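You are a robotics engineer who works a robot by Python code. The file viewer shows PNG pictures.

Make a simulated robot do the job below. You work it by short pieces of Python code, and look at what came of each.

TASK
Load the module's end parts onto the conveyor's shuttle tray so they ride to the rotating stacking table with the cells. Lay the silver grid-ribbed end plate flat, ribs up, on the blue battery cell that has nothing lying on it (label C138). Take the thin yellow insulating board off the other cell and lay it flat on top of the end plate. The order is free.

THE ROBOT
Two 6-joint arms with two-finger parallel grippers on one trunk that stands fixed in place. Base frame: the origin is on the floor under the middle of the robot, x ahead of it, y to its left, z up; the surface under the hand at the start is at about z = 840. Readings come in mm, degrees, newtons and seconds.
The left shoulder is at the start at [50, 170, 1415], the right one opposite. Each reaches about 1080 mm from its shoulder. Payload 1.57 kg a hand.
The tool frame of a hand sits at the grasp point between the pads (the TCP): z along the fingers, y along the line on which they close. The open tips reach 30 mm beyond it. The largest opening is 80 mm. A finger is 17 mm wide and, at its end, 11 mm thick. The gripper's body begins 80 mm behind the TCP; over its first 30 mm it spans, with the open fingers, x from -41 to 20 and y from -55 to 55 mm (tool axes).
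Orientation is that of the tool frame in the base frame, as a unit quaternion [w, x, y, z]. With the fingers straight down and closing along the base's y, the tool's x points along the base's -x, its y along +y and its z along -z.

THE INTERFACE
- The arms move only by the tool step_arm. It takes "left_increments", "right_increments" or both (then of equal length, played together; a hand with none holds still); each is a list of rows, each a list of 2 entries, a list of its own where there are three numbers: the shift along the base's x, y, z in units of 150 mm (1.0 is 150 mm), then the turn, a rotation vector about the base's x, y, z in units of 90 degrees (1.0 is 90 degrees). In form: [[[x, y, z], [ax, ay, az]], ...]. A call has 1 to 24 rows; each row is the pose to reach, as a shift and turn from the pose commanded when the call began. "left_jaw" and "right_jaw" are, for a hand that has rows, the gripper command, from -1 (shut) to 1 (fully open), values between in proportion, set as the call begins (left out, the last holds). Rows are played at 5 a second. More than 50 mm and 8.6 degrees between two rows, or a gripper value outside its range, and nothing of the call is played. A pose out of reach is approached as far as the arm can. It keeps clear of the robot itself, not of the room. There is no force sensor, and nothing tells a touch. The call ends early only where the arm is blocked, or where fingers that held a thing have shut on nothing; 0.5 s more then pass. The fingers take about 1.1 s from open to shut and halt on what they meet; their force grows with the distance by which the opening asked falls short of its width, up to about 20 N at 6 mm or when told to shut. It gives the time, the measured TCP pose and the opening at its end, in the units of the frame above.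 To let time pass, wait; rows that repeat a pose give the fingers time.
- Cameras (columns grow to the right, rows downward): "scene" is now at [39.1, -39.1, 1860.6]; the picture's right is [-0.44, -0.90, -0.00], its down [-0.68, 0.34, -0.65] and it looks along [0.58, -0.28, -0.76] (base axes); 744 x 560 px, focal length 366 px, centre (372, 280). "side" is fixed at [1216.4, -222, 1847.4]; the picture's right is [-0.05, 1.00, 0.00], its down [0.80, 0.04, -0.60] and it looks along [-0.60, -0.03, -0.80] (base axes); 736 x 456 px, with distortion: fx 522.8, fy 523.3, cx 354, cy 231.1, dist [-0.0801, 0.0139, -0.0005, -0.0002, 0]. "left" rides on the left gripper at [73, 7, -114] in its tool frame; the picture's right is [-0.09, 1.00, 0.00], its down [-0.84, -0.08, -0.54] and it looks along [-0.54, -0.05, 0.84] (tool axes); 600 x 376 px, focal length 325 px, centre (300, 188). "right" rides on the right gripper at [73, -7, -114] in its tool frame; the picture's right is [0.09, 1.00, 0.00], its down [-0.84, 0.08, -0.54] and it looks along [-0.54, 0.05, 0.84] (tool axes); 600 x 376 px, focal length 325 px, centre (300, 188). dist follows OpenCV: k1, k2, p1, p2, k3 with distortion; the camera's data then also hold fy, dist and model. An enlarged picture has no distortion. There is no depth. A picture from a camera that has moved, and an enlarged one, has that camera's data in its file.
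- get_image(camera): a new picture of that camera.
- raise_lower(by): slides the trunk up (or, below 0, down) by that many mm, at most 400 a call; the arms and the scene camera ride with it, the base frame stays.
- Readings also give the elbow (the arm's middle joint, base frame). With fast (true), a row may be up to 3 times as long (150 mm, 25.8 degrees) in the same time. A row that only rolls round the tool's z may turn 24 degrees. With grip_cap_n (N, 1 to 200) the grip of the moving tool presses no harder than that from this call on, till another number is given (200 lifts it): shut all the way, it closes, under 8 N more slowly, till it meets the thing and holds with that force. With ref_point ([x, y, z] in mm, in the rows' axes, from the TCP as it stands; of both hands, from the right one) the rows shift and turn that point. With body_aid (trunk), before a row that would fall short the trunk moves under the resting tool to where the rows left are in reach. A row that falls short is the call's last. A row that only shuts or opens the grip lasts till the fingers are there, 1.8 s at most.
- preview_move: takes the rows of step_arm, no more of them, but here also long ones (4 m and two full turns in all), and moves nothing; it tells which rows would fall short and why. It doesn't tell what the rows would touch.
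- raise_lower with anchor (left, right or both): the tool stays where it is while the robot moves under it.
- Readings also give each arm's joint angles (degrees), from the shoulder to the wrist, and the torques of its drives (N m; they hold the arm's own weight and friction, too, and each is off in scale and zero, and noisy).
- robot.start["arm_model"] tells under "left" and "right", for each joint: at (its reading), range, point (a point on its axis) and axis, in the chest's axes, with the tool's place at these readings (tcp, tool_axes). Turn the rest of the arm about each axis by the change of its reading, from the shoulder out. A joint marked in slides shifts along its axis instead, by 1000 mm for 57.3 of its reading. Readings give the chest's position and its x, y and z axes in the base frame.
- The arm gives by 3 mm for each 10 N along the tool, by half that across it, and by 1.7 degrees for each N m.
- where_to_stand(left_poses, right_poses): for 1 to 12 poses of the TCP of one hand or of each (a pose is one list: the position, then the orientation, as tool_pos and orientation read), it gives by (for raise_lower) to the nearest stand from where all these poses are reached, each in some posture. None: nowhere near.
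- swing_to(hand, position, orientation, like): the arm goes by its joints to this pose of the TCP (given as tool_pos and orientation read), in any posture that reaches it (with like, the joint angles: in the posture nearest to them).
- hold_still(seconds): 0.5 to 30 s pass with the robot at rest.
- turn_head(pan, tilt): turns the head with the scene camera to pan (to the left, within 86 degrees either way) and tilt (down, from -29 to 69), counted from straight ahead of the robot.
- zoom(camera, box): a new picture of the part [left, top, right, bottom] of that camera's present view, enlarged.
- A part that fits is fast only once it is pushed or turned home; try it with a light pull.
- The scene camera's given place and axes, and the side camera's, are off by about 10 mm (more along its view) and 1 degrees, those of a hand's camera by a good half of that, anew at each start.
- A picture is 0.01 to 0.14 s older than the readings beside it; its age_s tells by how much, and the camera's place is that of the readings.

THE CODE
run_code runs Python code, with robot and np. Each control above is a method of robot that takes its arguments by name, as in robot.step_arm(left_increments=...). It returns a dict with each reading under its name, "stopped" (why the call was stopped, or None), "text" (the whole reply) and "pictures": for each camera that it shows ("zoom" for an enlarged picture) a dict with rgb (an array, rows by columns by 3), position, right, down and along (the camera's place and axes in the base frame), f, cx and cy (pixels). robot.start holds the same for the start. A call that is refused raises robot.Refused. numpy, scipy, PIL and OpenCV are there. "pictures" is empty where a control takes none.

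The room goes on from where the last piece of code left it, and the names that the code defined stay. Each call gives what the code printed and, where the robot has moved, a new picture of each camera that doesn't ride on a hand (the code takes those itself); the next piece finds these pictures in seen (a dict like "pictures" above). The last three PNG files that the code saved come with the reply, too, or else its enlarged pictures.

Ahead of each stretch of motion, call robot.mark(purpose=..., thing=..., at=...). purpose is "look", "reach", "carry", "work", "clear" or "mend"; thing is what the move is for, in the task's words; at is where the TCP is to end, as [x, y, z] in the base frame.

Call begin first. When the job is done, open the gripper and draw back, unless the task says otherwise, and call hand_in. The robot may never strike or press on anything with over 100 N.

Request:
begin()

```text
The code runs in /workdir/runs/start0.
clock: 0.0
left_tool_pos: [793.1, 167.7, 1194.2]
left_orientation: [-0.001, 0.0, 1.0, 0.001]
left_width: 80.0
left_joint angles: [0.0, 0.0, 9.0, 10.7, 0.0, -90.0, 0.0]
left_joint torques: [-0.01, -0.05, -0.01, -0.02, 0.01, 0.01, -0.02]
left_elbow: [695.0, 169.3, 1416.5]
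right_tool_pos: [422.1, -459.1, 1194.5]
right_orientation: [0.0, 0.0, 1.0, 0.0]
right_width: 80.0
right_joint angles: [37.9, 0.0, 2.0, 2.0, 0.0, -90.0, -37.9]
right_joint torques: [0.0, 0.19, 0.23, 0.38, -0.01, -0.02, 0.01]
right_elbow: [341.7, -396.5, 1414.5]
trunk travel left (down, up): [-920.0, 50.0]
chest position: [1.0, 0.2, 1414.4]
chest axes: [[1.0, 0.0, -0.0004], [0.0, 1.0, 0.0004], [0.0004, -0.0004, 1.0]]
head pan, tilt: [-26.1, 49.6]
at 0 s; pictures: scene, side
```

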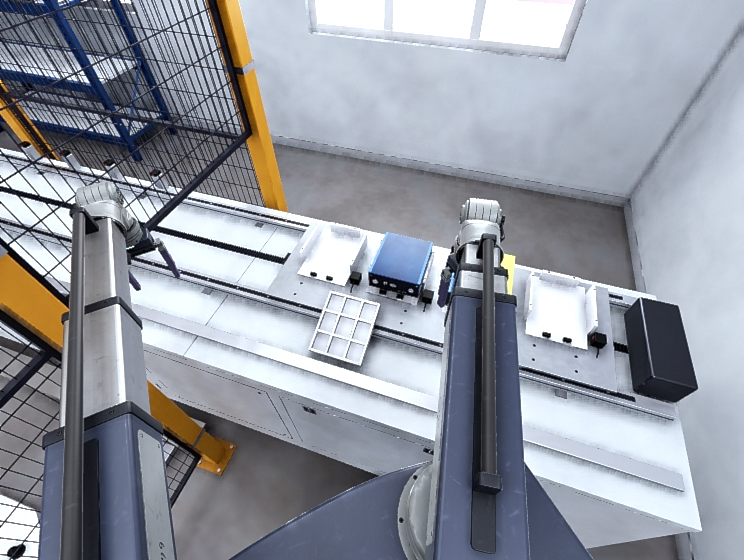

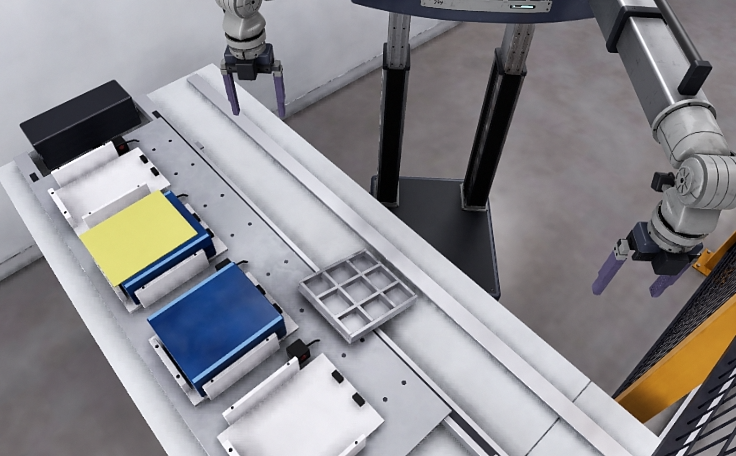

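```python
import json
print({k:v for k,v in robot.start.items() if k not in('pictures',)})
for k,p in robot.start['pictures'].items():
    print(k,{a:(b if a!='rgb' else b.shape) for a,b in p.items()})
z1=robot.zoom(camera='side',box=[280,230,440,360])
z2=robot.zoom(camera='side',box=[130,245,310,415])
z3=robot.zoom(camera='side',box=[60,170,240,330])
for z in (z1,z2,z3):
    print({a:(b if a!='rgb' else b.shape) for a,b in z['pictures']['zoom'].items()})
```

```text
{'stopped': None, 'text': 'clock: 0.0\nleft_tool_pos: [793.1, 167.7, 1194.2]\nleft_orientation: [-0.001, 0.0, 1.0, 0.001]\nleft_width: 80.0\nleft_joint angles: [0.0, 0.0, 9.0, 10.7, 0.0, -90.0, 0.0]\nleft_joint torques: [-0.01, -0.05, -0.01, -0.02, 0.01, 0.01, -0.02]\nleft_elbow: [695.0, 169.3, 1416.5]\nright_tool_pos: [422.1, -459.1, 1194.5]\nright_orientation: [0.0, 0.0, 1.0, 0.0]\nright_width: 80.0\nright_joint angles: [37.9, 0.0, 2.0, 2.0, 0.0, -90.0, -37.9]\nright_joint torques: [0.0, 0.19, 0.23, 0.38, -0.01, -0.02, 0.01]\nright_elbow: [341.7, -396.5, 1414.5]\ntrunk travel left (down, up): [-920.0, 50.0]\nchest position: [1.0, 0.2, 1414.4]\nchest axes: [[1.0, 0.0, -0.0004], [0.0, 1.0, 0.0004], [0.0004, -0.0004, 1.0]]\nhead pan, tilt: [-26.1, 49.6]', 'clock': 0.0, 'left_tool_pos': [793.1, 167.7, 1194.2], 'left_orientation': [-0.001, 0.0, 1.0, 0.001], 'left_width': 80.0, 'left_joint angles': [0.0, 0.0, 9.0, 10.7, 0.0, -90.0, 0.0], 'left_joint torques': [-0.01, -0.05, -0.01, -0.02, 0.01, 0.01, -0.02], 'left_elbow': [695.0, 169.3, 1416.5], 'right_tool_pos': [422.1, -459.1, 1194.5], 'right_orientation': [0.0, 0.0, 1.0, 0.0], 'right_width': 80.0, 'right_joint angles': [37.9, 0.0, 2.0, 2.0, 0.0, -90.0, -37.9], 'right_joint torques': [0.0, 0.19, 0.23, 0.38, -0.01, -0.02, 0.01], 'right_elbow': [341.7, -396.5, 1414.5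], 'trunk travel left (down, up)': [-920.0, 50.0], 'chest position': [1.0, 0.2, 1414.4], 'chest axes': [[1.0, 0.0, -0.0004], [0.0, 1.0, 0.0004], [0.0004, -0.0004, 1.0]], 'head pan, tilt': [-26.1, 49.6], 'arm_model': {'left': {'at': [0.0, 0.0, 8.98, 10.65, 0.0, -90.01, 0.0], 'range': [[-107.0, 107.0], [0.0, 0.0], [0.0, 14.0], [0.0, 14.0], [-164.0, 164.0], [-115.0, 115.0], [-172.0, 172.0]], 'point': [[49.4, 170.5, -109.4], [49.4, 170.6, 0.6], [486.0, 170.6, 0.8], [691.9, 170.6, 0.9], [691.9, 170.6, 0.9], [791.9, 170.6, 1.0], [792.0, 170.5, -64.0]], 'axis': [[-0.0004, 0.0004, 1.0], [0.0, 0.0, 0.0], [1.0, 0.0, 0.0005], [1.0, 0.0, 0.0005], [-1.0, 0.0, -0.0005], [0.0, -1.0, 0.0003], [-0.0004, 0.0003, 1.0]], 'slides': [False, False, True, True, False, False, False], 'tcp': [792.0, 170.5, -219.0], 'tool_axes': [[-1.0, 0.0, -0.0004], [0.0, 1.0, -0.0003], [0.0004, -0.0003, -1.0]]}, 'right': {'at': [37.88, 0.0, 2.0, 2.0, 0.0, -90.0, -37.88], 'range': [[-107.0, 107.0], [0.0, 0.0], [0.0, 14.0], [0.0, 14.0], [-164.0, 164.0], [-115.0, 115.0], [-172.0, 172.0]], 'point': [[49.4, -169.5, -109.2], [49.4, -169.4, 0.8], [298.0, -362.9, 1.0], [341.4, -396.6, 1.0], [341.4, -396.6, 1.0], [420.3, -458.0, 1.1], [420.3, -458.1, -63.9]], 'axis': [[0.0004, -0.0004, -1.0], [0.0, 0.0, 0.0], [0.7893, -0.6141, 0.0006], [0.7893, -0.6141, 0.0006], [0.7893, -0.6141, 0.0006], [-0.6141, -0.7893, 0.0001], [0.0004, -0.0004, -1.0]], 'slides': [False, False, True, True, False, False, False], 'tcp': [420.4, -458.1, -219.0], 'tool_axes': [[-1.0, 0.0001, -0.0004], [0.0001, 1.0, -0.0004], [0.0004, -0.0004, -1.0]]}}}
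scene {'position': array([  39.1,  -39.1, 1860.6]), 'right': array([-4.397e-01, -8.981e-01, -2.000e-04]), 'down': array([-0.6845,  0.3352, -0.6474]), 'along': array([ 0.5815, -0.2846, -0.7621]), 'f': 366.2, 'cx': 372.0, 'cy': 280.0, 'age_s': 0.044, 'rgb': (560, 744, 3)}
right {'position': array([ 349. , -466.4, 1309.8]), 'right': array([-9.210e-02,  9.958e-01,  2.000e-04]), 'down': array([0.8377, 0.0773, 0.5406]), 'along': array([ 0.5383,  0.05  , -0.8412]), 'f': 325.2, 'cx': 300.0, 'cy': 188.0, 'age_s': 0.03, 'rgb': (376, 600, 3)}
left {'position': array([ 721.1,  175.9, 1307.6]), 'right': array([ 9.400e-02,  9.955e-01, -9.000e-04]), 'down': array([ 0.8372, -0.0785,  0.5412]), 'along': array([ 0.5387, -0.0517, -0.8409]), 'f': 325.2, 'cx': 300.0, 'cy': 188.0, 'age_s': 0.042, 'rgb': (376, 600, 3)}
side {'position': array([1216.4, -222. , 1847.4]), 'right': array([-0.0528,  0.9986,  0.    ]), 'down': array([ 0.799 ,  0.0423, -0.5998]), 'along': array([-0.5989, -0.0317, -0.8002]), 'f': 522.8, 'cx': 354.0, 'cy': 231.1, 'fy': 523.3, 'dist': array([-0.0801,  0.0139, -0.0005, -0.0002,  0.    ]), 'model': 'radial', 'age_s': 0.087, 'rgb': (456, 736, 3)}
{'position': array([1216.4, -222. , 1847.4]), 'right': array([-0.0528,  0.9986,  0.    ]), 'down': array([ 0.799 ,  0.0423, -0.5998]), 'along': array([-0.5989, -0.0317, -0.8002]), 'f': 1816.2, 'cx': 346.9, 'cy': 3.6, 'age_s': 0.087, 'rgb': (454, 736, 3)}
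{'position': array([1216.4, -222. , 1847.4]), 'right': array([-0.0528,  0.9986,  0.    ]), 'down': array([ 0.799 ,  0.0423, -0.5998]), 'along': array([-0.5989, -0.0317, -0.8002]), 'f': 1361.2, 'cx': 724.1, 'cy': -36.3, 'age_s': 0.087, 'rgb': (454, 736, 3)}
{'position': array([1216.4, -222. , 1847.4]), 'right': array([-0.0528,  0.9986,  0.    ]), 'down': array([ 0.799 ,  0.0423, -0.5998]), 'along': array([-0.5989, -0.0317, -0.8002]), 'f': 1445.4, 'cx': 944.1, 'cy': 172.9, 'age_s': 0.087, 'rgb': (454, 736, 3)}
at 0 s; pictures: 002_zoom.png, 003_zoom.png, 004_zoom.png
```

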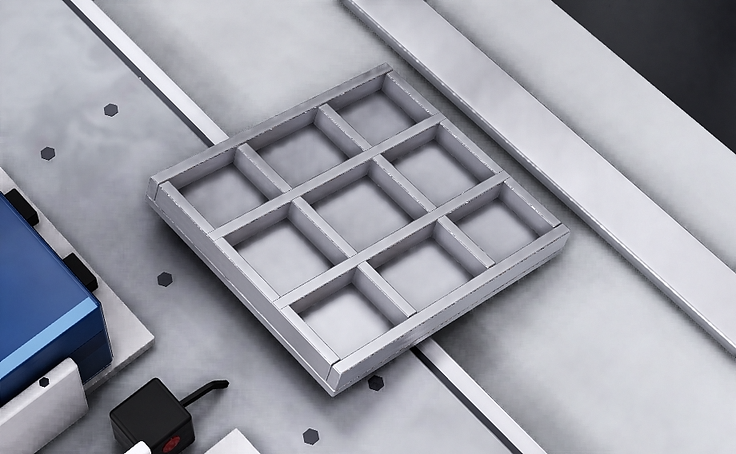

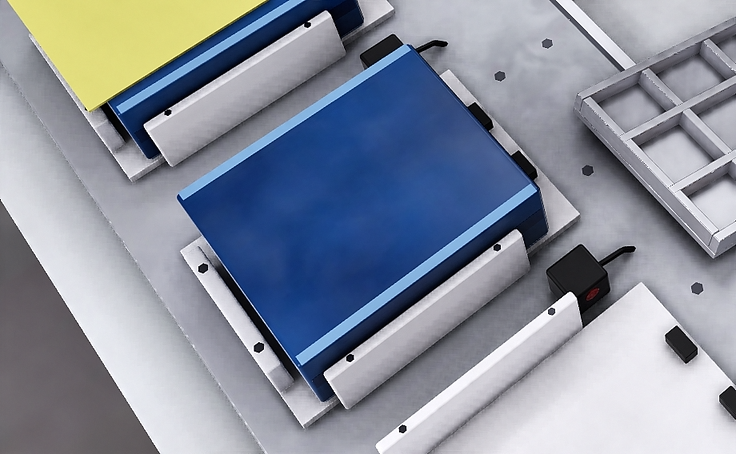

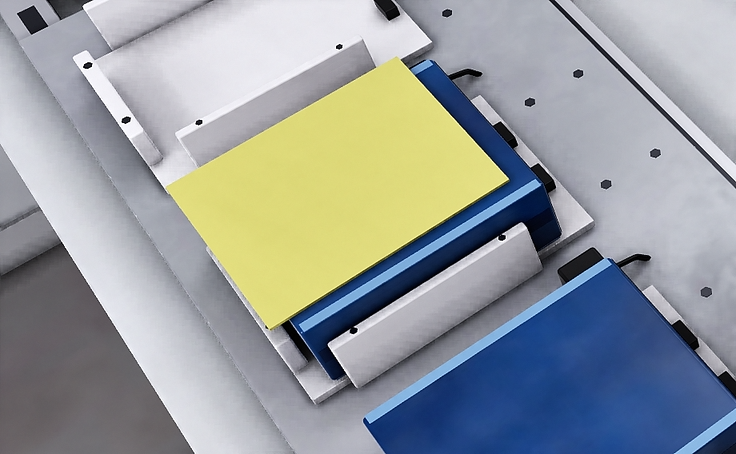

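```python
from PIL import Image
def save(p,name,scale=1):
    im=Image.fromarray(np.asarray(p['rgb']).astype(np.uint8))
    if scale!=1: im=im.resize((int(im.width*scale),int(im.height*scale)),Image.LANCZOS)
    im.save(name)
s1=robot.zoom(camera='scene',box=[295,215,455,375])['pictures']['zoom']
print({a:(b if a!='rgb' else b.shape) for a,b in s1.items()})
save(s1,'a.png')
r0=robot.get_image(camera='right')['pictures']['right']
l0=robot.get_image(camera='left')['pictures']['left']
save(r0,'b.png',1.5);save(l0,'c.png',1.5)
```

```text
{'position': array([  39.1,  -39.1, 1860.6]), 'right': array([-4.397e-01, -8.981e-01, -2.000e-04]), 'down': array([-0.6845,  0.3352, -0.6474]), 'along': array([ 0.5815, -0.2846, -0.7621]), 'f': 1281.7, 'cx': 361.5, 'cy': 227.5, 'age_s': 0.044, 'rgb': (560, 744, 3)}
at 0 s; pictures: a.png, b.png, c.png
```

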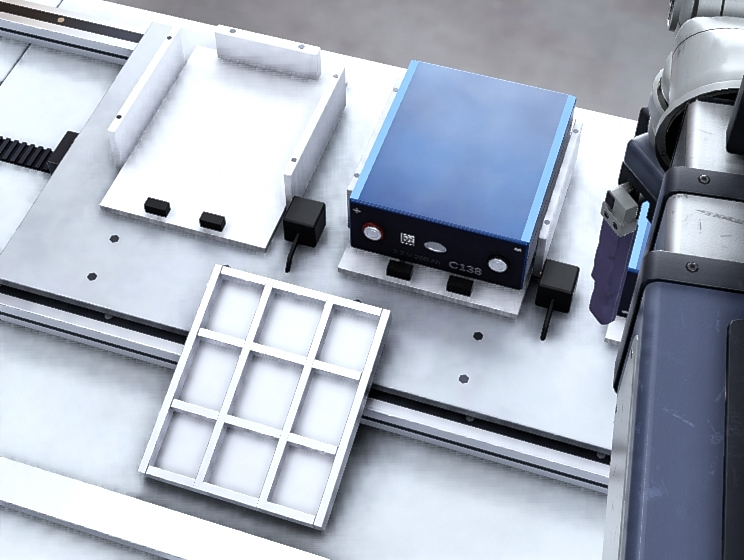

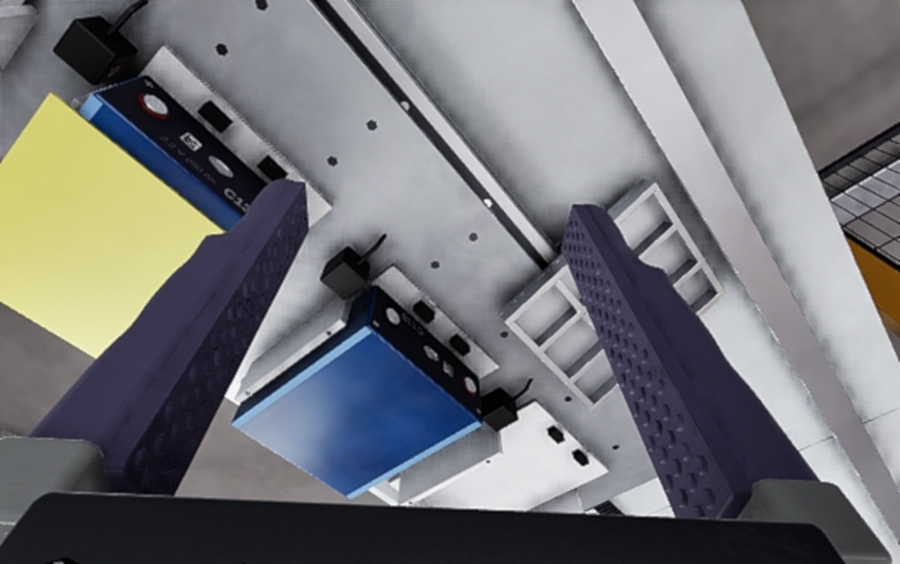

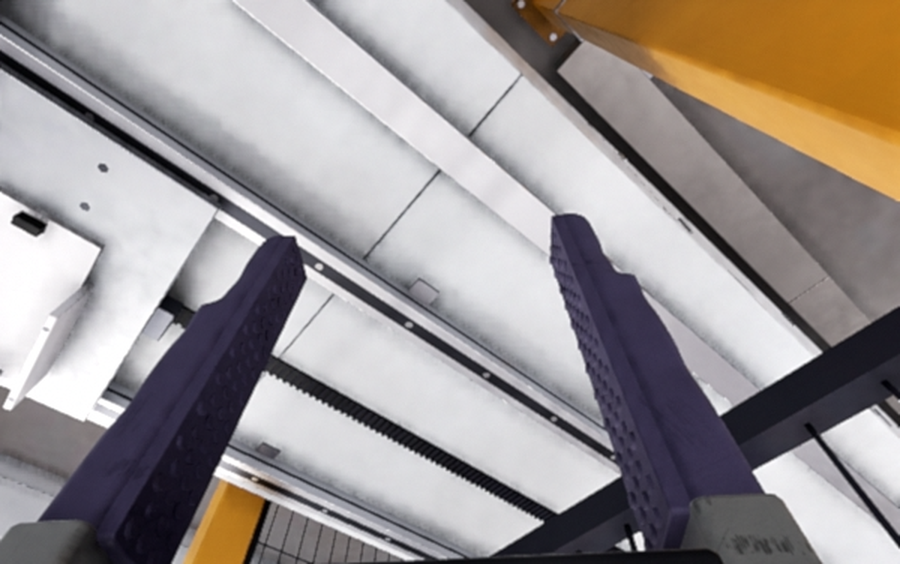

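```python
Z1,Z2,Z3=[z['pictures']['zoom'] for z in (z1,z2,z3)]
def ray(p,uv):
    u,v=uv
    if 'dist' in p:
        import cv2
        K=np.array([[p['f'],0,p['cx']],[0,p['fy'],p['cy']],[0,0,1.]])
        x,y=cv2.undistortPoints(np.array([[[u,v]]],float),K,np.array(p['dist']))[0,0]
    else:
        x=(u-p['cx'])/p['f'];y=(v-p['cy'])/p['f']
    d=np.array(p['along'])+x*np.array(p['right'])+y*np.array(p['down'])
    return np.array(p['position'],float),d/np.linalg.norm(d)
def tri(*obs):
    A=np.zeros((3,3));b=np.zeros(3);R=[ray(p,uv) for p,uv in obs]
    for o,d in R:
        M=np.eye(3)-np.outer(d,d);A+=M;b+=M@o
    X=np.linalg.solve(A,b)
    return X,[np.linalg.norm(np.cross(X-o,d)) for o,d in R]
def onz(p,uv,z):
    o,d=ray(p,uv);return o+d*(z-o[2])/d[2]
def proj(p,X):
    d=np.array(X,float)-p['position']
    x=d@p['right']/(d@p['along']);y=d@p['down']/(d@p['along'])
    if 'dist' in p:
        k1,k2,p1,p2,k3=p['dist'];r2=x*x+y*y;c=1+k1*r2+k2*r2*r2+k3*r2**3
        x,y=x*c+2*p1*x*y+p2*(r2+2*x*x),y*c+p1*(r2+2*y*y)+2*p2*x*y
    return np.array([p['cx']+p['f']*x,p['cy']+p.get('fy',p['f'])*y])
np.set_printoptions(precision=1,suppress=True)
for a,b in [((387,63),(323,527)),((571,229),(139,471)),((338,375),(218,265)),((150,181),(391,310))]:
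    print('plate',tri((Z1,a),(s1,b)))
for a,b in [((408,44),(524,245)),((538,189),(350,200)),((301,367),(411,60)),((178,196),(576,96))]:
    print('cell',tri((Z2,a),(s1,b)))
rz1=robot.zoom(camera='right',box=[320,110,500,280])['pictures']['zoom']
rz2=robot.zoom(camera='right',box=[140,170,350,345])['pictures']['zoom']
rz3=robot.zoom(camera='right',box=[0,20,230,250])['pictures']['zoom']
```

```text
plate (array([ 519.2, -234.5,  852.4]), [np.float64(2.5035984216708655), np.float64(2.503598421670765)])
plate (array([ 640.4, -112.5,  852.4]), [np.float64(0.6234799772391353), np.float64(0.6234799772391807)])
plate (array([ 777.4, -250. ,  916.4]), [np.float64(0.22543978163437145), np.float64(0.22543978163431153)])
plate (array([ 658. , -370.6,  917.2]), [np.float64(1.4454973862247569), np.float64(1.4454973862248166)])
cell (array([ 642.9, -499.6,  959.2]), [np.float64(0.042711142832476984), np.float64(0.04271114283249022)])
cell (array([ 762.5, -381.2,  958.7]), [np.float64(0.08728911555048845), np.float64(0.08728911555029424)])
cell (array([ 904.2, -519.5,  964.4]), [np.float64(0.08065117072517046), np.float64(0.08065117072524858)])
cell (array([ 783.5, -640.9,  964. ]), [np.float64(2.5449232625930085), np.float64(2.544923262593119)])
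at 0 s; pictures: 008_zoom.png, 009_zoom.png, 010_zoom.png
```

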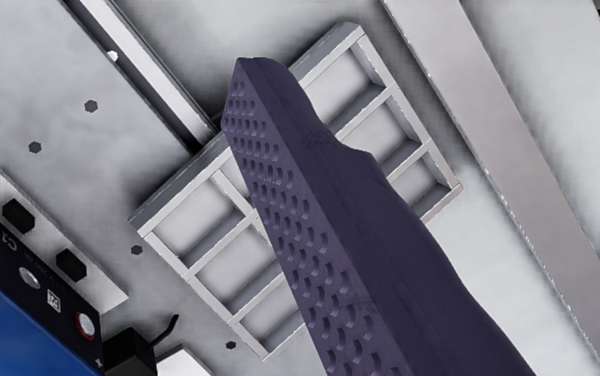

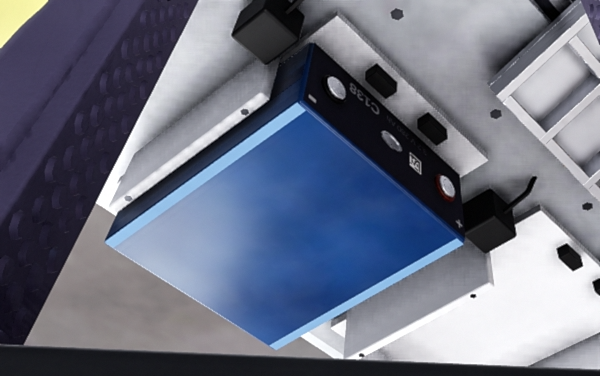

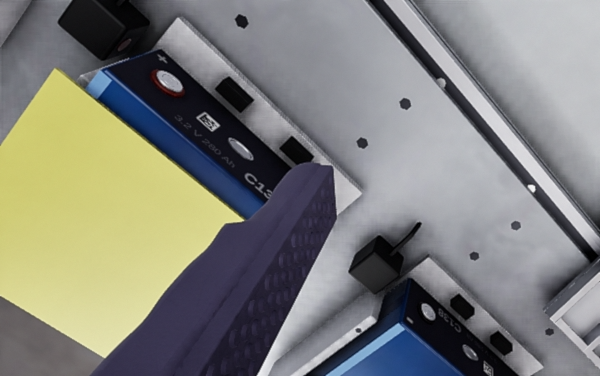

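```python
for uv in [(398,57),(509,180),(268,329),(166,187)]:
    print('board',onz(Z3,uv,963))
for uv in [(430,60),(544,186),(303,338)]:
    print('cell2',onz(Z3,uv,961))
print(tri((Z3,(398,57)),(rz3,(55,68))))
for a,b,c in [((408,44),(524,245),(303,103)),((538,189),(350,200),(464,243)),((301,367),(411,60),(275,350)),((178,196),(576,96),(105,242))]:
    print('cell',tri((Z2,a),(s1,b),(rz2,c)),tri((Z2,a),(rz2,c))[0])
for a,b,c in [((387,63),(323,527),(359,24)),((571,229),(139,471),(463,188)),((338,375),(218,265),(263,364)),((150,181),(391,310),(135,232))]:
    print('plate',tri((Z1,a),(s1,b),(rz1,c)),tri((Z1,a),(rz1,c))[0])
print(robot.preview_move(right_increments=[[[0,0,-0.2],[0,0,0]],[[0,0,-0.5],[0,0,0]],[[0.5,0.5,-1],[0,0,0]],[[1.4,1.4,-2],[0,0,0]]])['text'])
print(robot.where_to_stand(right_poses=[[649,-242,900,0,0,1,0]])['text'])
print([m for m in dir(robot) if not m.startswith('_')])
```

```text
board [ 460.3 -706.9  963. ]
board [ 578.7 -587.7  963. ]
board [ 717.5 -727.3  963. ]
board [ 599.  -846.2  963. ]
cell2 [ 460.4 -681.1  961. ]
cell2 [ 581.5 -560.6  961. ]
cell2 [ 722.3 -701.4  961. ]
(array([ 446.4, -723. ,  954.2]), [np.float64(10.055581591137628), np.float64(10.055581591137676)])
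cell (array([ 640.2, -506.5,  951.6]), [np.float64(5.06418393651815), np.float64(7.823502115014654), np.float64(9.825095438680105)]) [ 635.5 -509.3  947.9]
cell (array([ 762.1, -386.3,  951.3]), [np.float64(4.902170776986596), np.float64(6.040943881757411), np.float64(7.930877967550163)]) [ 758.4 -388.4  948.6]
cell (array([ 904. , -527.5,  955.8]), [np.float64(5.738132433890513), np.float64(8.183642494526225), np.float64(10.52206127223528)]) [ 899.6 -530.8  952.2]
cell (array([ 780.8, -649.9,  956.4]), [np.float64(7.591535259613324), np.float64(8.265274508890826), np.float64(11.542082243660666)]) [ 776.2 -653.   951.5]
plate (array([ 515.4, -237.7,  843.1]), [np.float64(5.839898445320872), np.float64(7.216441798593718), np.float64(8.241223371768493)]) [ 510.4 -236.2  835. ]
plate (array([ 638.4, -114.2,  843.7]), [np.float64(4.006746191625521), np.float64(6.134107200196767), np.float64(6.706790705345391)]) [ 634.7 -113.5  838.5]
plate (array([ 777.3, -253.5,  908.5]), [np.float64(4.642742501370649), np.float64(5.602340378222094), np.float64(7.127107421797472)]) [ 774.1 -255.   905.6]
plate (array([ 656.1, -375.7,  908.5]), [np.float64(5.874013951518993), np.float64(6.632654802136774), np.float64(8.46732239484697)]) [ 652.  -376.8  903.9]
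right hand would fall short: row 1, 2, 3, 4 (row 1: the arm can't take that pose from this posture; short by 29.0 mm and 0.0 degrees; the last pose is in reach with the trunk moved by -300.0 mm; with body_aid the robot looks for a place from which the rows are in reach)
by: None
['Refused', 'start']
at 0 s; pictures: scene, side
```

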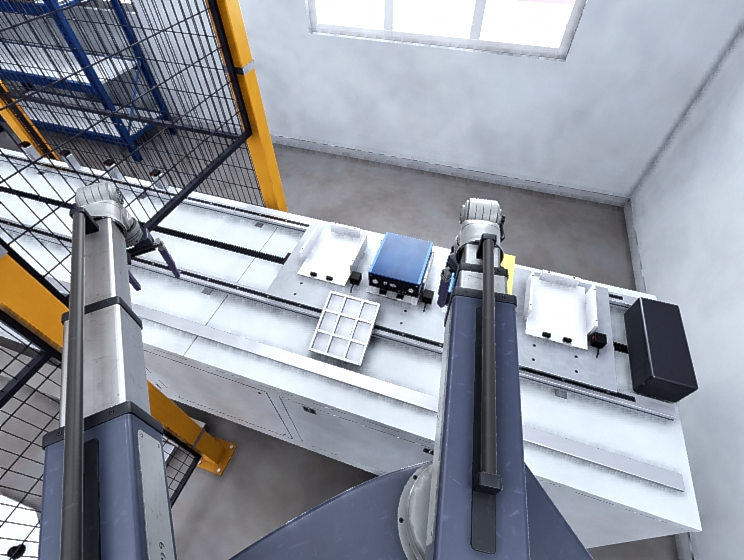

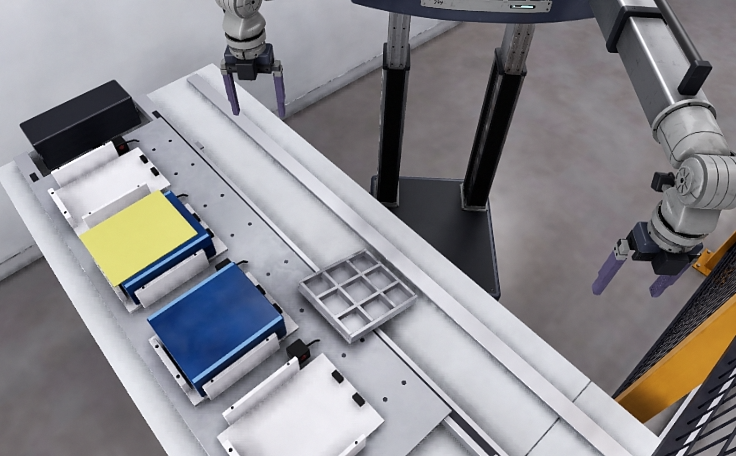

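```python
def zoom(cam,box):
    return robot.zoom(camera=cam,box=[int(round(b)) for b in box])['pictures']['zoom']
g1=zoom('side',[190,0,320,125])
g2=zoom('side',[580,140,736,310])
g3=zoom('side',[95,255,165,315])
for g in (g1,g2,g3): print(g['f'],g['cx'],g['cy'])
```

```text
1831.0 721.4 826.9
1336.8 -305.1 242.9
3856.6 2048.4 -178.3
at 0 s; pictures: 014_zoom.png, 015_zoom.png, 016_zoom.png
```

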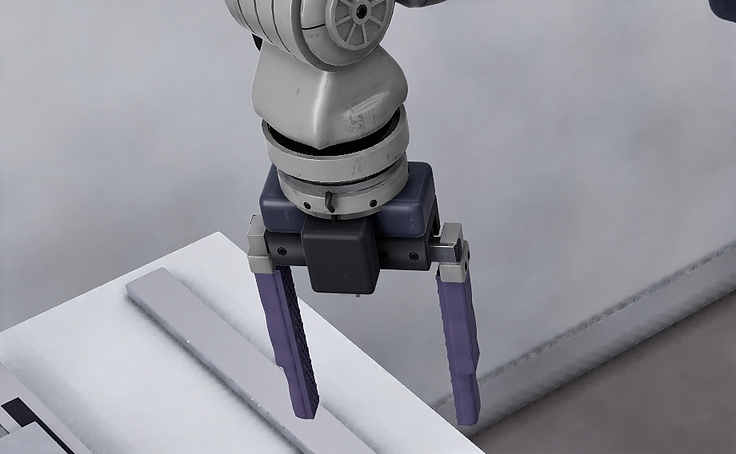

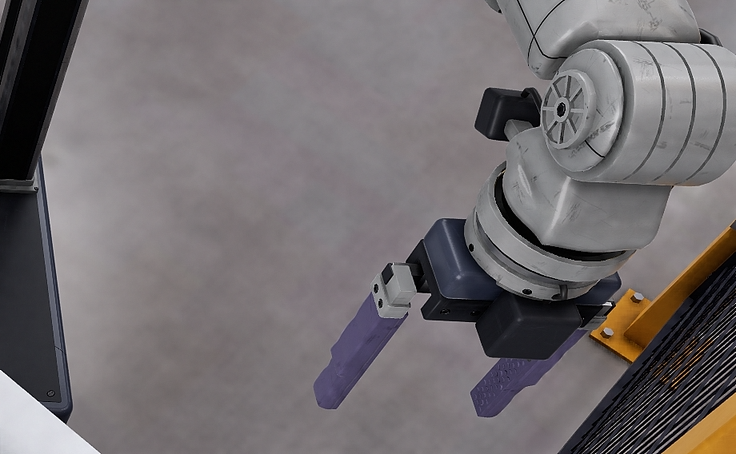

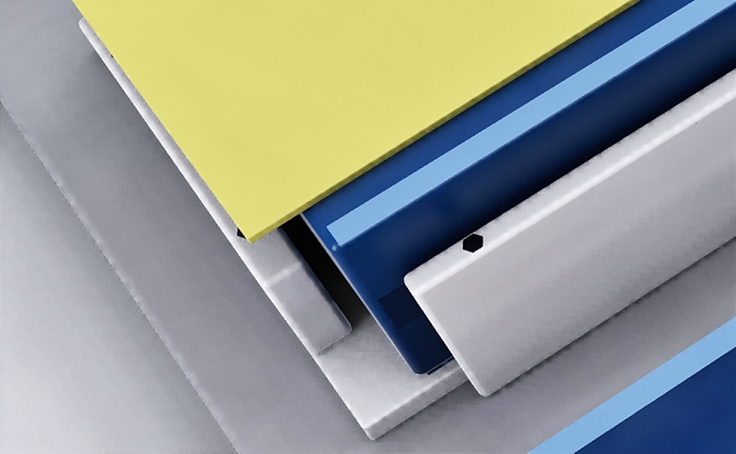

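```python
print(tri((Z1,(111,109)),(rz1,(91,106)),(s1,(464,379))))
print(tri((Z1,(48,153)),(rz1,(35,147)),(s1,(478,336))))
h1=zoom('side',[130,110,330,280])
h2=zoom('side',[250,290,470,456])
h3=zoom('scene',[500,250,660,410])
for g in (h1,h2,h3): print(g['f'],g['cx'],g['cy'])
```

```text
(array([ 580.2, -413.8,  870.6]), [np.float64(6.231744543835914), np.float64(9.583692792660832), np.float64(7.516639209850827)])
(array([ 616. , -449.2,  871.6]), [np.float64(6.3569720136826176), np.float64(10.045061740039115), np.float64(7.8128535119917375)])
1374.4 699.3 323.7
1395.8 351.3 -157.5
1281.7 -356.0 105.0
at 0 s; pictures: 017_zoom.png, 018_zoom.png, 019_zoom.png
```

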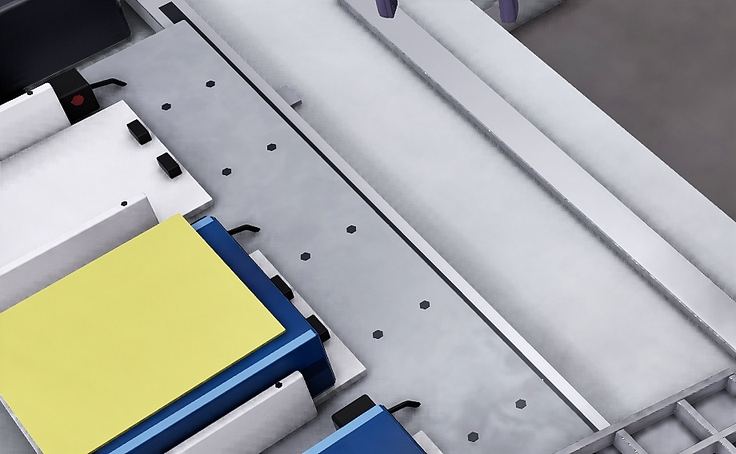

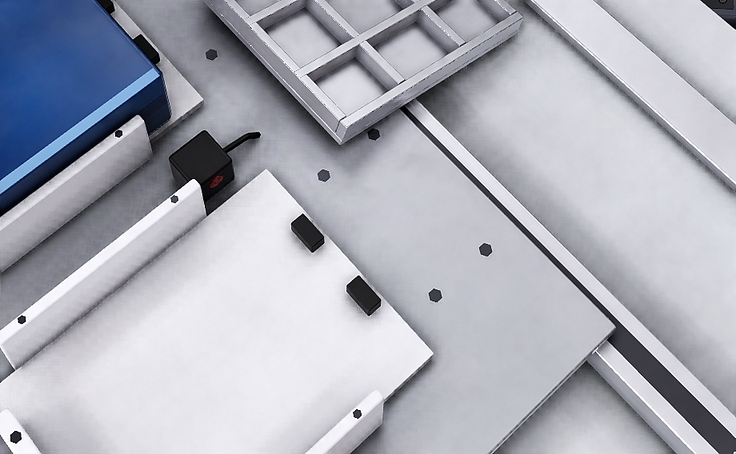

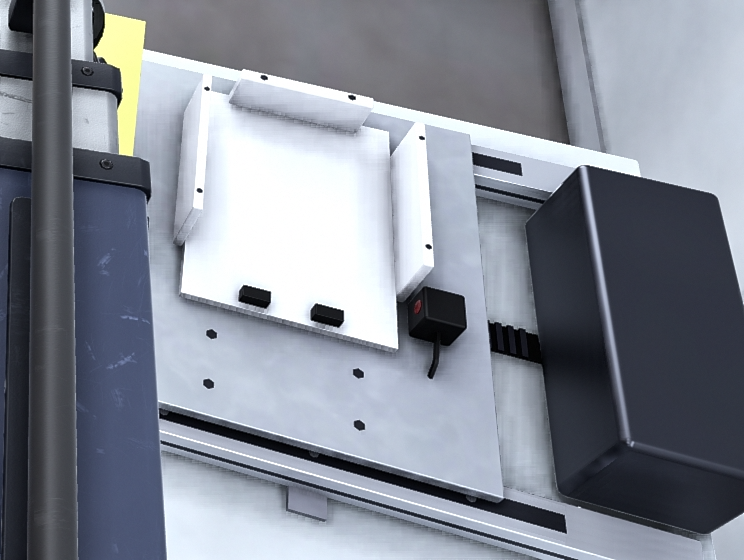

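```python
import cv2
from scipy.optimize import least_squares
from scipy.spatial.transform import Rotation as Rot
def blob(p,uv,r=10):
    g=p['rgb'].astype(float).mean(2);u,v=int(round(uv[0])),int(round(uv[1]))
    x0,y0=max(u-r,0),max(v-r,0);w=g[y0:v+r+1,x0:u+r+1]
    bg=np.percentile(w,75);lo=np.percentile(w,3);m=np.clip((bg-w)/(bg-lo)-0.3,0,0.4)
    yy,xx=np.mgrid[:w.shape[0],:w.shape[1]]
    return (x0+(m*xx).sum()/m.sum()+0.5,y0+(m*yy).sum()/m.sum()+0.5)
OBS=[] # (camname,pic,pointname,uv,sigma px)
def add(cam,p,d,ref=0,sig=1.0):
    for k,uv in d.items():
        OBS.append((cam,p,k,blob(p,uv,ref) if ref else uv,sig))
add('side',h1,{'b0n':(210,84),'b0f':(166,106),'b1n':(271,147),'b1f':(227,171),'b2n':(351,229),'b2f':(305,256),'b3n':(424,304),'b3f':(378,334),'b4n':(520,404),'b4f':(473,437)},10,0.5)
add('side',h2,{'b5f':(211,55),'b6f':(324,175),'b7n':(485,250),'b7f':(435,295)},12,0.5)
add('scene',h3,{'b0n':(359,425),'b0f':(358,373),'b1n':(208,383),'b1f':(211,334)},10,0.5)
add('scene',s1,{'b4f':(478,336),'b4n':(464,379),'b7f':(114,239),'b7n':(92,277)},9,0.5)
add('right',r0,{k:(a/1.5,b/1.5) for k,(a,b) in {'b2f':(222,49),'b3n':(372,125),'b3f':(332,161),'b4n':(473,237),'b4f':(435,265),'b5f':(504,334),'b6f':(568,399),'b7f':(616,447)}.items()},6,0.4)
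add('left',l0,{k:(a/1.5,b/1.5) for k,(a,b) in {'b7n':(103,167),'b7f':(85,206)}.items()},7,0.4)
for n,a,b,c in [('c0',(408,44),(524,245),(303,103)),('c1',(538,189),(350,200),(464,243)),('c2',(301,367),(411,60),(275,350)),('c3',(178,196),(576,96),(105,242))]:
    add('side',Z2,{n:a},0,2);add('scene',s1,{n:b},0,2);add('right',rz2,{n:c},0,2)
for n,a,b,c in [('p0',(387,63),(323,527),(359,24)),('p1',(571,229),(139,471),(463,188)),('p2',(338,375),(218,265),(263,364)),('p3',(150,181),(391,310),(135,232))]:
    add('side',Z1,{n:a},0,2.5);add('scene',s1,{n:b},0,2.5);add('right',rz1,{n:c},0,3.5)
add('side',Z3,{'y0':(398,57),'y3':(166,187)},0,1.5);add('right',rz3,{'y0':(55,68)},0,1.5);add('scene',h3,{'y3':(145,21)},0,1.5)
add('side',g1,{'rtip':(386,418)},0,4); add('side',g2,{'ltip':(407,406)},0,4)
FIX={'rtip':np.array([422.1,-459.1,1164.5]),'ltip':np.array([793.1,167.7,1164.2])}
CAMS=['side','scene','right','left']
def corr(p,c):
    R=np.array([p['right'],p['down'],p['along']]).T
    U,_,Vt=np.linalg.svd(R);R=U@Vt
    R2=R@Rot.from_rotvec(np.radians(c[3:6])).as_matrix()
    q=dict(p);q['position']=np.array(p['position'])+R@c[:3];q['right'],q['down'],q['along']=R2.T
    return q
CAL={c:np.zeros(6) for c in CAMS}
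def BA(verbose=True):
    names=sorted({o[2] for o in OBS}-set(FIX))
    X0=[]
    for n in names:
        ob=[(corr(o[1],CAL[o[0]]),o[3]) for o in OBS if o[2]==n]
        X0.append(tri(*ob)[0] if len(ob)>1 else onz(ob[0][0],ob[0][1],872))
    def res(x):
        C={c:x[6*i:6*i+6] for i,c in enumerate(CAMS)}
        P=dict(zip(names,x[24:].reshape(-1,3)));P.update(FIX)
        r=[];cache={}
        for cam,p,k,uv,s in OBS:
            if id(p) not in cache: cache[id(p)]=corr(p,C[cam])
            r+=list((proj(cache[id(p)],P[k])-uv)/s)
        for c in CAMS:
            k=1 if c in('side','scene') else 0.55
            r+=list(C[c]/(k*np.array([7,7,12,.7,.7,.7])))
        for pre,s in (('b',0.2),('c',0.7)):
            zz=np.array([P[n][2] for n in names if n[0]==pre]);r+=list((zz-zz.mean())/s)
        return np.array(r)
    x0=np.concatenate([CAL[c] for c in CAMS]+X0)
    so=least_squares(res,x0,loss='soft_l1',f_scale=2)
    x=so.x;cov=np.linalg.pinv(so.jac.T@so.jac);sd=np.sqrt(np.diag(cov))
    for i,c in enumerate(CAMS): CAL[c]=x[6*i:6*i+6]; print(c,np.round(CAL[c],2).tolist(),np.round(sd[6*i:6*i+6],2).tolist())
    P=dict(zip(names,x[24:].reshape(-1,3)))
    r=res(x)[:2*len(OBS)].reshape(-1,2);print('rms',np.sqrt((r**2).mean()),[(o[0],o[2],np.round(e,1).tolist()) for o,e in zip(OBS,r) if abs(e).max()>2])
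    if verbose:
        for n,s in zip(names,sd[24:].reshape(-1,3)): print(n,P[n],s)
    return P
P=BA()
```

```text
side [-0.08, -5.48, 1.73, 0.04, -0.39, -0.08] [4.62, 3.64, 3.64, 0.2, 0.25, 0.21]
scene [6.0, -2.09, 4.23, -0.44, 0.26, 0.53] [4.38, 5.42, 4.51, 0.27, 0.22, 0.17]
right [3.35, 1.37, 5.53, -0.04, 0.33, 0.35] [2.63, 3.31, 2.3, 0.21, 0.22, 0.22]
left [0.8, -2.76, -0.45, 0.22, 0.09, 0.12] [3.31, 3.32, 4.97, 0.35, 0.31, 0.35]
rms 0.26972871177487145 []
b0f [ 237.3 -821.9  874.7] [4.3 4.2 3.7]
b0n [ 202.2 -786.3  874.6] [4.4 4.1 3.7]
b1f [ 322.4 -737.3  874.7] [3.8 3.7 3.7]
b1n [ 287.2 -701.8  874.6] [3.9 3.6 3.7]
b2f [ 423.7 -636.3  874.7] [3.3 3.2 3.7]
b2n [ 388.5 -601.   874.7] [3.4 3.  3.7]
b3f [ 508.4 -551.8  874.7] [2.9 2.7 3.7]
b3n [ 473.3 -516.4  874.6] [3.  2.6 3.7]
b4f [ 609.6 -451.2  874.7] [2.5 2.3 3.7]
b4n [ 574.4 -415.8  874.6] [2.6 2.2 3.6]
b5f [ 693.5 -365.8  874.7] [2.3 2.1 3.7]
b6f [ 789.9 -271.7  874.6] [2.2 2.  3.7]
b7f [ 874.5 -187.3  874.7] [2.2 2.1 3.7]
b7n [ 839.6 -152.1  874.6] [2.2 2.  3.7]
c0 [ 633.  -508.1  954. ] [2.7 2.6 3.5]
c1 [ 753.5 -389.5  954.1] [2.4 2.3 3.5]
c2 [ 895.5 -530.4  954.3] [2.7 3.  3.6]
c3 [ 773.9 -652.   954.2] [2.9 3.3 3.6]
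p0 [ 510.6 -241.5  850. ] [2.9 2.2 4.3]
p1 [ 632.3 -119.9  850.9] [2.7 2.1 4.3]
p2 [ 768.8 -257.8  912.5] [2.5 2.2 4. ]
p3 [ 648.7 -378.4  912.4] [2.7 2.4 4. ]
y0 [ 447.3 -722.2  956.6] [3.4 3.6 3.7]
y3 [ 590.  -860.8  959.1] [3.5 4.2 3.9]
at 0 s; pictures: none, as the robot has not moved
```

```python
ang=np.arctan2(*(P['b7f']-P['b0f'])[[1,0]]);print(np.degrees(ang))
U=np.array([np.cos(ang),np.sin(ang),0]);S=np.array([np.sin(ang),-np.cos(ang),0]);ZZ=np.array([0,0,1.])
def us(X): return np.array([X@U,X@S,X[2]])
def xyz(u,s,z): return u*U+s*S+z*ZZ
C=lambda cam,p:corr(p,CAL[cam])
for k in P:
    if k[0]!='b' or k[1]=='4':print(k,us(P[k]))
sd0=C('side',robot.start['pictures']['side']);sc0=C('scene',robot.start['pictures']['scene'])
X,e=tri((sd0,(212,64)),(sc0,(702,531)));print('conveyor near corner',us(X),e)
for uv in [(500,303),(655,433)]: print('edge',us(onz(sd0,uv,X[2])))
print('post base',onz(sc0,(215,455),0),us(onz(sc0,(215,455),0)),onz(sd0,(712,258),0))
X,e=tri((C('side',h1),(124,203)),(C('scene',h3),(200,190)));print('holder3 wall bolt',us(X),e)
X,e=tri((C('side',h1),(213,200)),(C('scene',h3),(182,292)));print('holder3 base corner',us(X),e)
X,e=tri((C('side',h1),(183,20)),(C('scene',h3),(502,498)));print('tray corner',us(X),e)
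X,e=tri((C('side',h2),(205,130)),(C('scene',s1),(316,228)));print('sensor top',us(X),e)
X,e=tri((C('side',h2),(232,159)),(C('scene',s1),(283,219)));print('sensor top',us(X),e)
X,e=tri((C('side',h2),(260,134)),(C('scene',s1),(288,272)));print('cable end',us(X),e)
X,e=tri((C('side',h2),(175,199)),(C('scene',s1),(293,159)));print('holder0 wall bolt',us(X),e)
k1=zoom('side',[295,265,375,345]);k2=zoom('side',[345,245,425,325]);k3=zoom('scene',[300,283,390,373])
```

```text
44.877135697579575
b4f [113.6 749.8 874.7]
b4n [113.7 699.9 874.6]
c0 [ 90.  806.7 954. ]
c1 [259.1 807.6 954.1]
c2 [ 260.3 1007.7  954.3]
c3 [  88.3 1008.1  954.2]
p0 [191.4 531.4 850. ]
p1 [363.4 531.1 850.9]
p2 [362.9 725.1 912.5]
p3 [192.7 725.9 912.4]
y0 [-192.6  827.4  956.6]
y3 [-189.3 1026.3  959.1]
conveyor near corner [-701.4  398.7  824.6] [np.float64(0.3663038130518778), np.float64(0.36630381305194737)]
edge [489.9 395.2 824.6]
edge [883.  393.6 824.6]
post base [801.8 408.4   0. ] [856.4 276.4   0. ] [-112.1 1270.3    0. ]
holder3 wall bolt [-256.9  854.2  936.2] [np.float64(0.1498536399528855), np.float64(0.14985363995268727)]
holder3 base corner [-262.2  780.2  881.5] [np.float64(0.7537124662103152), np.float64(0.7537124662103657)]
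tray corner [-519.5  671.4  872.7] [np.float64(1.0229970150557917), np.float64(1.0229970150555099)]
sensor top [293.1 800.9 906.1] [np.float64(1.1709781275950295), np.float64(1.1709781275947904)]
sensor top [325.9 800.3 908.7] [np.float64(0.16138821748345286), np.float64(0.16138821748351612)]
cable end [309.9 764.6 874.4] [np.float64(0.9626551100923699), np.float64(0.9626551100924823)]
holder0 wall bolt [334.1 854.1 936.6] [np.float64(0.005535094732138037), np.float64(0.0055350947321547795)]
at 0 s; pictures: 020_zoom.png, 021_zoom.png, 022_zoom.png
```

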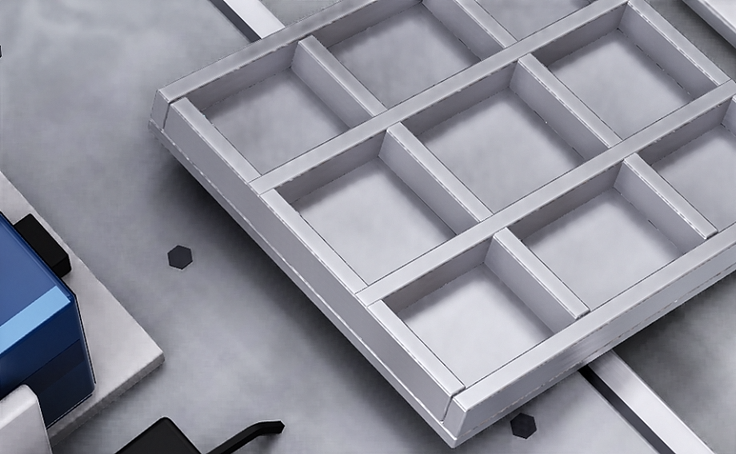

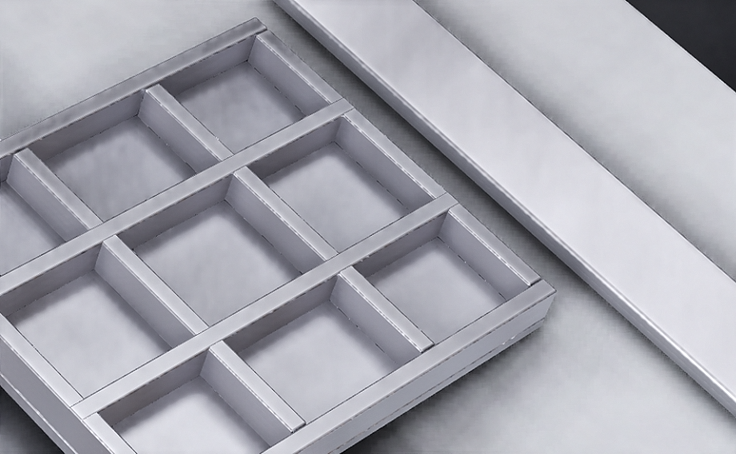

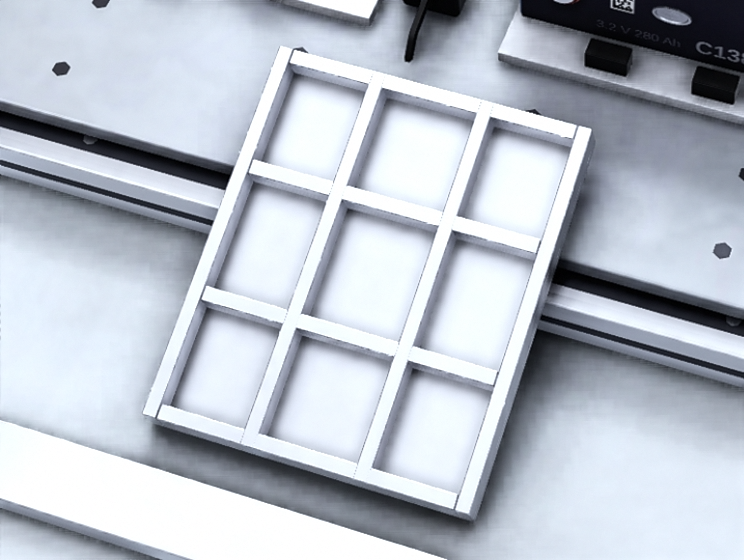

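```python
K1,K2,K3=C('side',k1),C('side',k2),C('scene',k3)
pc=[tri((K2,(256,17)),(K3,(471,517))),tri((K2,(556,290)),(K3,(143,413))),tri((K1,(466,410)),(K3,(280,46))),tri((K1,(158,90)),(K3,(592,128)))]
for X,e in pc: print(us(X),np.round(e,2))
pc=np.array([x for x,e in pc]);PC=pc.mean(0)
pu=(pc[1]+pc[2]-pc[0]-pc[3])/2;ps=(pc[2]+pc[3]-pc[0]-pc[1])/2
print(np.linalg.norm(pu),np.linalg.norm(ps),us(pu),us(ps),np.degrees(np.arcsin(ps[2]/np.linalg.norm(ps))))
pu/=np.linalg.norm(pu);ps/=np.linalg.norm(ps);pn=np.cross(ps,pu);print(pn,PC,us(PC))
def onplane(p,uv,X0,n):
    o,d=ray(p,uv);return o+d*((X0-o)@n)/(d@n)
def pl(p,uv,h=0):
    X=onplane(p,uv,PC+h*pn,pn)-PC;return np.array([X@pu,X@ps])
for uv in [(247,183),(259,194),(355,294),(367,305),(386,130),(400,122),(517,61),(530,54)]: print(uv,pl(K1,uv))
# pocket depth: top corner vs floor corner
for p,a,b in [(K1,(517,61),(509,87)),(K1,(386,130),(379,156)),(K1,(493,235),(484,262)),(K1,(466,410),(452,448)),(K2,(556,290),(541,326))]:
    T=onplane(p,a,PC,pn);hs=np.arange(0,40,0.25);e=[np.linalg.norm(proj(p,T-h*pn)-b) for h in hs];print(hs[np.argmin(e)],min(e))
# fingers as seen by the hand camera
f1=zoom('right',[130,100,250,220]);f2=zoom('right',[350,120,470,240]);f3=zoom('side',[215,55,300,122])
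```

```text
[190.9 530.8 849.4] [0.3 0.3]
[364.2 531.7 851.3] [0. 0.]
[364.4 723.8 915. ] [0. 0.]
[192.3 724.2 915.1] [0.4 0.4]
172.71322032700735 203.3074642430851 [172.7   0.3   0.9] [  0.8 192.8  64.7] 18.542827466920016
[-0.2  0.2  0.9] [ 639.8 -248.7  882.7] [277.9 627.6 882.7]
(247, 183) [-32.6 101.5]
(259, 194) [-26.3 101.1]
(355, 294) [ 27.6 101.5]
(367, 305) [ 33.6 101.1]
(386, 130) [-25.5  39.2]
(400, 122) [-25.8  31.8]
(517, 61) [-25.9 -30.6]
(530, 54) [-26.  -37.9]
14.75 1.025644671613382
14.25 1.1462498604488374
15.25 0.719882397971354
21.5 0.1725302383647968
20.75 1.5986203048387273
at 0 s; pictures: 023_zoom.png, 024_zoom.png, 025_zoom.png
```

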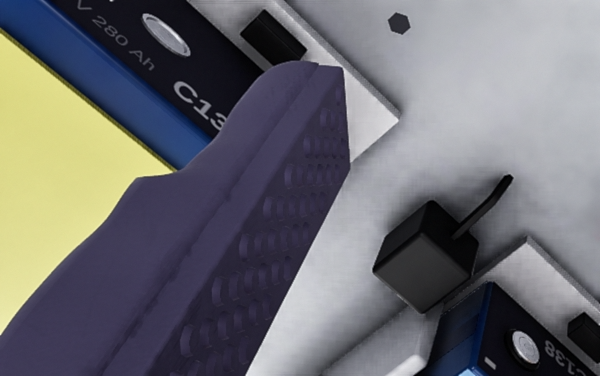

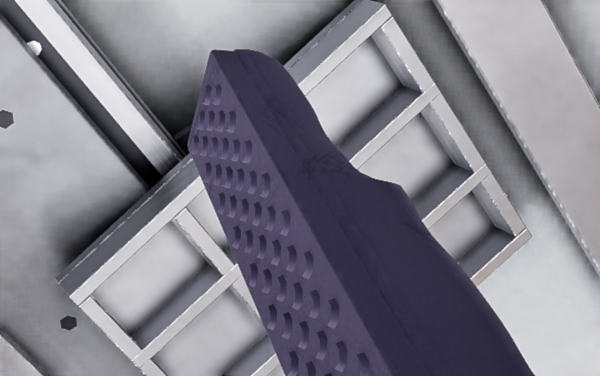

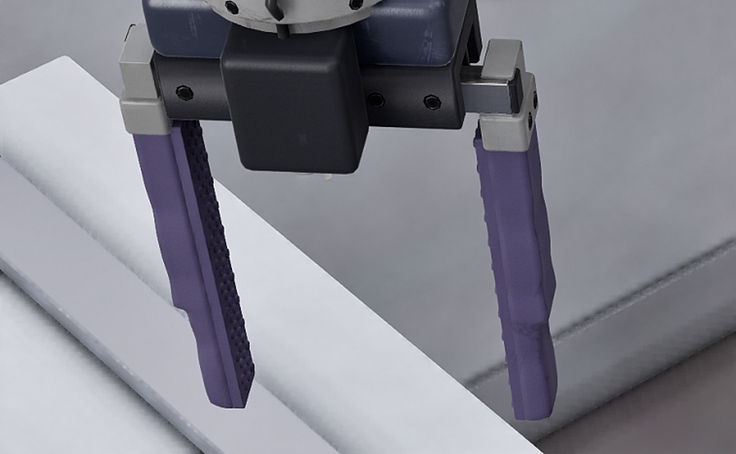

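```python
def Rq(q): return Rot.from_quat([q[1],q[2],q[3],q[0]])
ST=dict(robot.start)
CMD={h:[np.array(ST[h+'_tool_pos'],float),Rq(ST[h+'_orientation'])] for h in('left','right')}
LW=220.
def wrist(p,R): return p-LW*R.as_matrix()[:,2]
def Rzy(z,y):
    z=z/np.linalg.norm(z);y=y-(y@z)*z;y/=np.linalg.norm(y);return Rot.from_matrix(np.array([np.cross(y,z),y,z]).T)
def ease(n): t=np.arange(1,n+1)/n;return 0.3*t+0.7*(3*t*t-2*t**3)
def path(h,p1,R1,n,start=None):
    p0,R0=start or CMD[h];w0=wrist(p0,R0);w1=wrist(np.array(p1,float),R1);w1[2]=w0[2]
    rv=(R1*R0.inv()).as_rotvec();out=[]
    for t in ease(n):
        R=Rot.from_rotvec(rv*t)*R0;out.append([w0+(w1-w0)*t+LW*R.as_matrix()[:,2],R])
    return out
def rows(h,poses):
    p0,R0=CMD[h]
    return [[((p-p0)/150).tolist(),((R*R0.inv()).as_rotvec(degrees=True)/90).tolist()] for p,R in poses]
def report(r):
    ST.update({k:v for k,v in r.items() if k!='pictures'})
    M=Rq(r['right_orientation']).as_matrix()
    print('t',r['clock'],'stopped',r['stopped'],'| R',r['right_tool_pos'],'us',us(np.array(r['right_tool_pos'])),'cmd',us(CMD['right'][0]),'w',r['right_width'])
    print('  rot err',np.round((Rq(r['right_orientation'])*CMD['right'][1].inv()).as_rotvec(degrees=True),2).tolist(),'q',r['right_joint angles'],'tau',r['right_joint torques'],'chest',r['chest position'],'L',r['left_tool_pos'])
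def go(right=None,left=None,**kw):
    a={}
    if right: a['right_increments']=rows('right',right)
    if left: a['left_increments']=rows('left',left)
    r=robot.step_arm(**a,**kw)
    if right: CMD['right']=list(right[-1])
    if left: CMD['left']=list(left[-1])
    report(r);return r
def lift(by):
    r=robot.raise_lower(by=float(by))
    for h in CMD: CMD[h][0]=CMD[h][0]+by*ZZ
    report(r);return r
tilt=np.radians(18.5);pnI=-np.sin(tilt)*S+np.cos(tilt)*ZZ
Rg=Rzy(-pnI,U);Tg=PC+16.5*pnI
pr=path('right',Tg,Rg,10);plf=path('left',[570,168,1194],CMD['left'][1],10)
print(Tg,pr[-1][0])
pv=robot.preview_move(right_increments=rows('right',pr),left_increments=rows('left',plf));print(pv['text'])
if 'short' not in pv['text'] or 'no row' in pv['text'].lower():
    robot.mark(purpose='reach',thing='silver grid-ribbed end plate',at=Tg.tolist())
    r=go(pr,plf,right_jaw=1)
    r1=robot.get_image(camera='right')['pictures']['right'];save(r1,'a.png',2)
```

```text
[ 636.1 -244.9  898.3] [ 636.1 -244.9 1205.9]
every row is in reach
t 2.7 stopped None | R [633.1, -245.5, 1205.1] us [ 275.4  620.7 1205.1] cmd [ 277.9  622.4 1205.9] w 80.0
  rot err [0.0, -0.2, -0.03] q [2.8, 0.0, 3.8, 3.8, -12.6, -76.4, 43.9] tau [0.36, 0.2, -0.43, -0.33, -0.11, 0.39, -0.04] chest [1.0, 0.7, 1414.4] L [568.3, 171.2, 1193.6]
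at 3 s; pictures: scene, side, a.png
```

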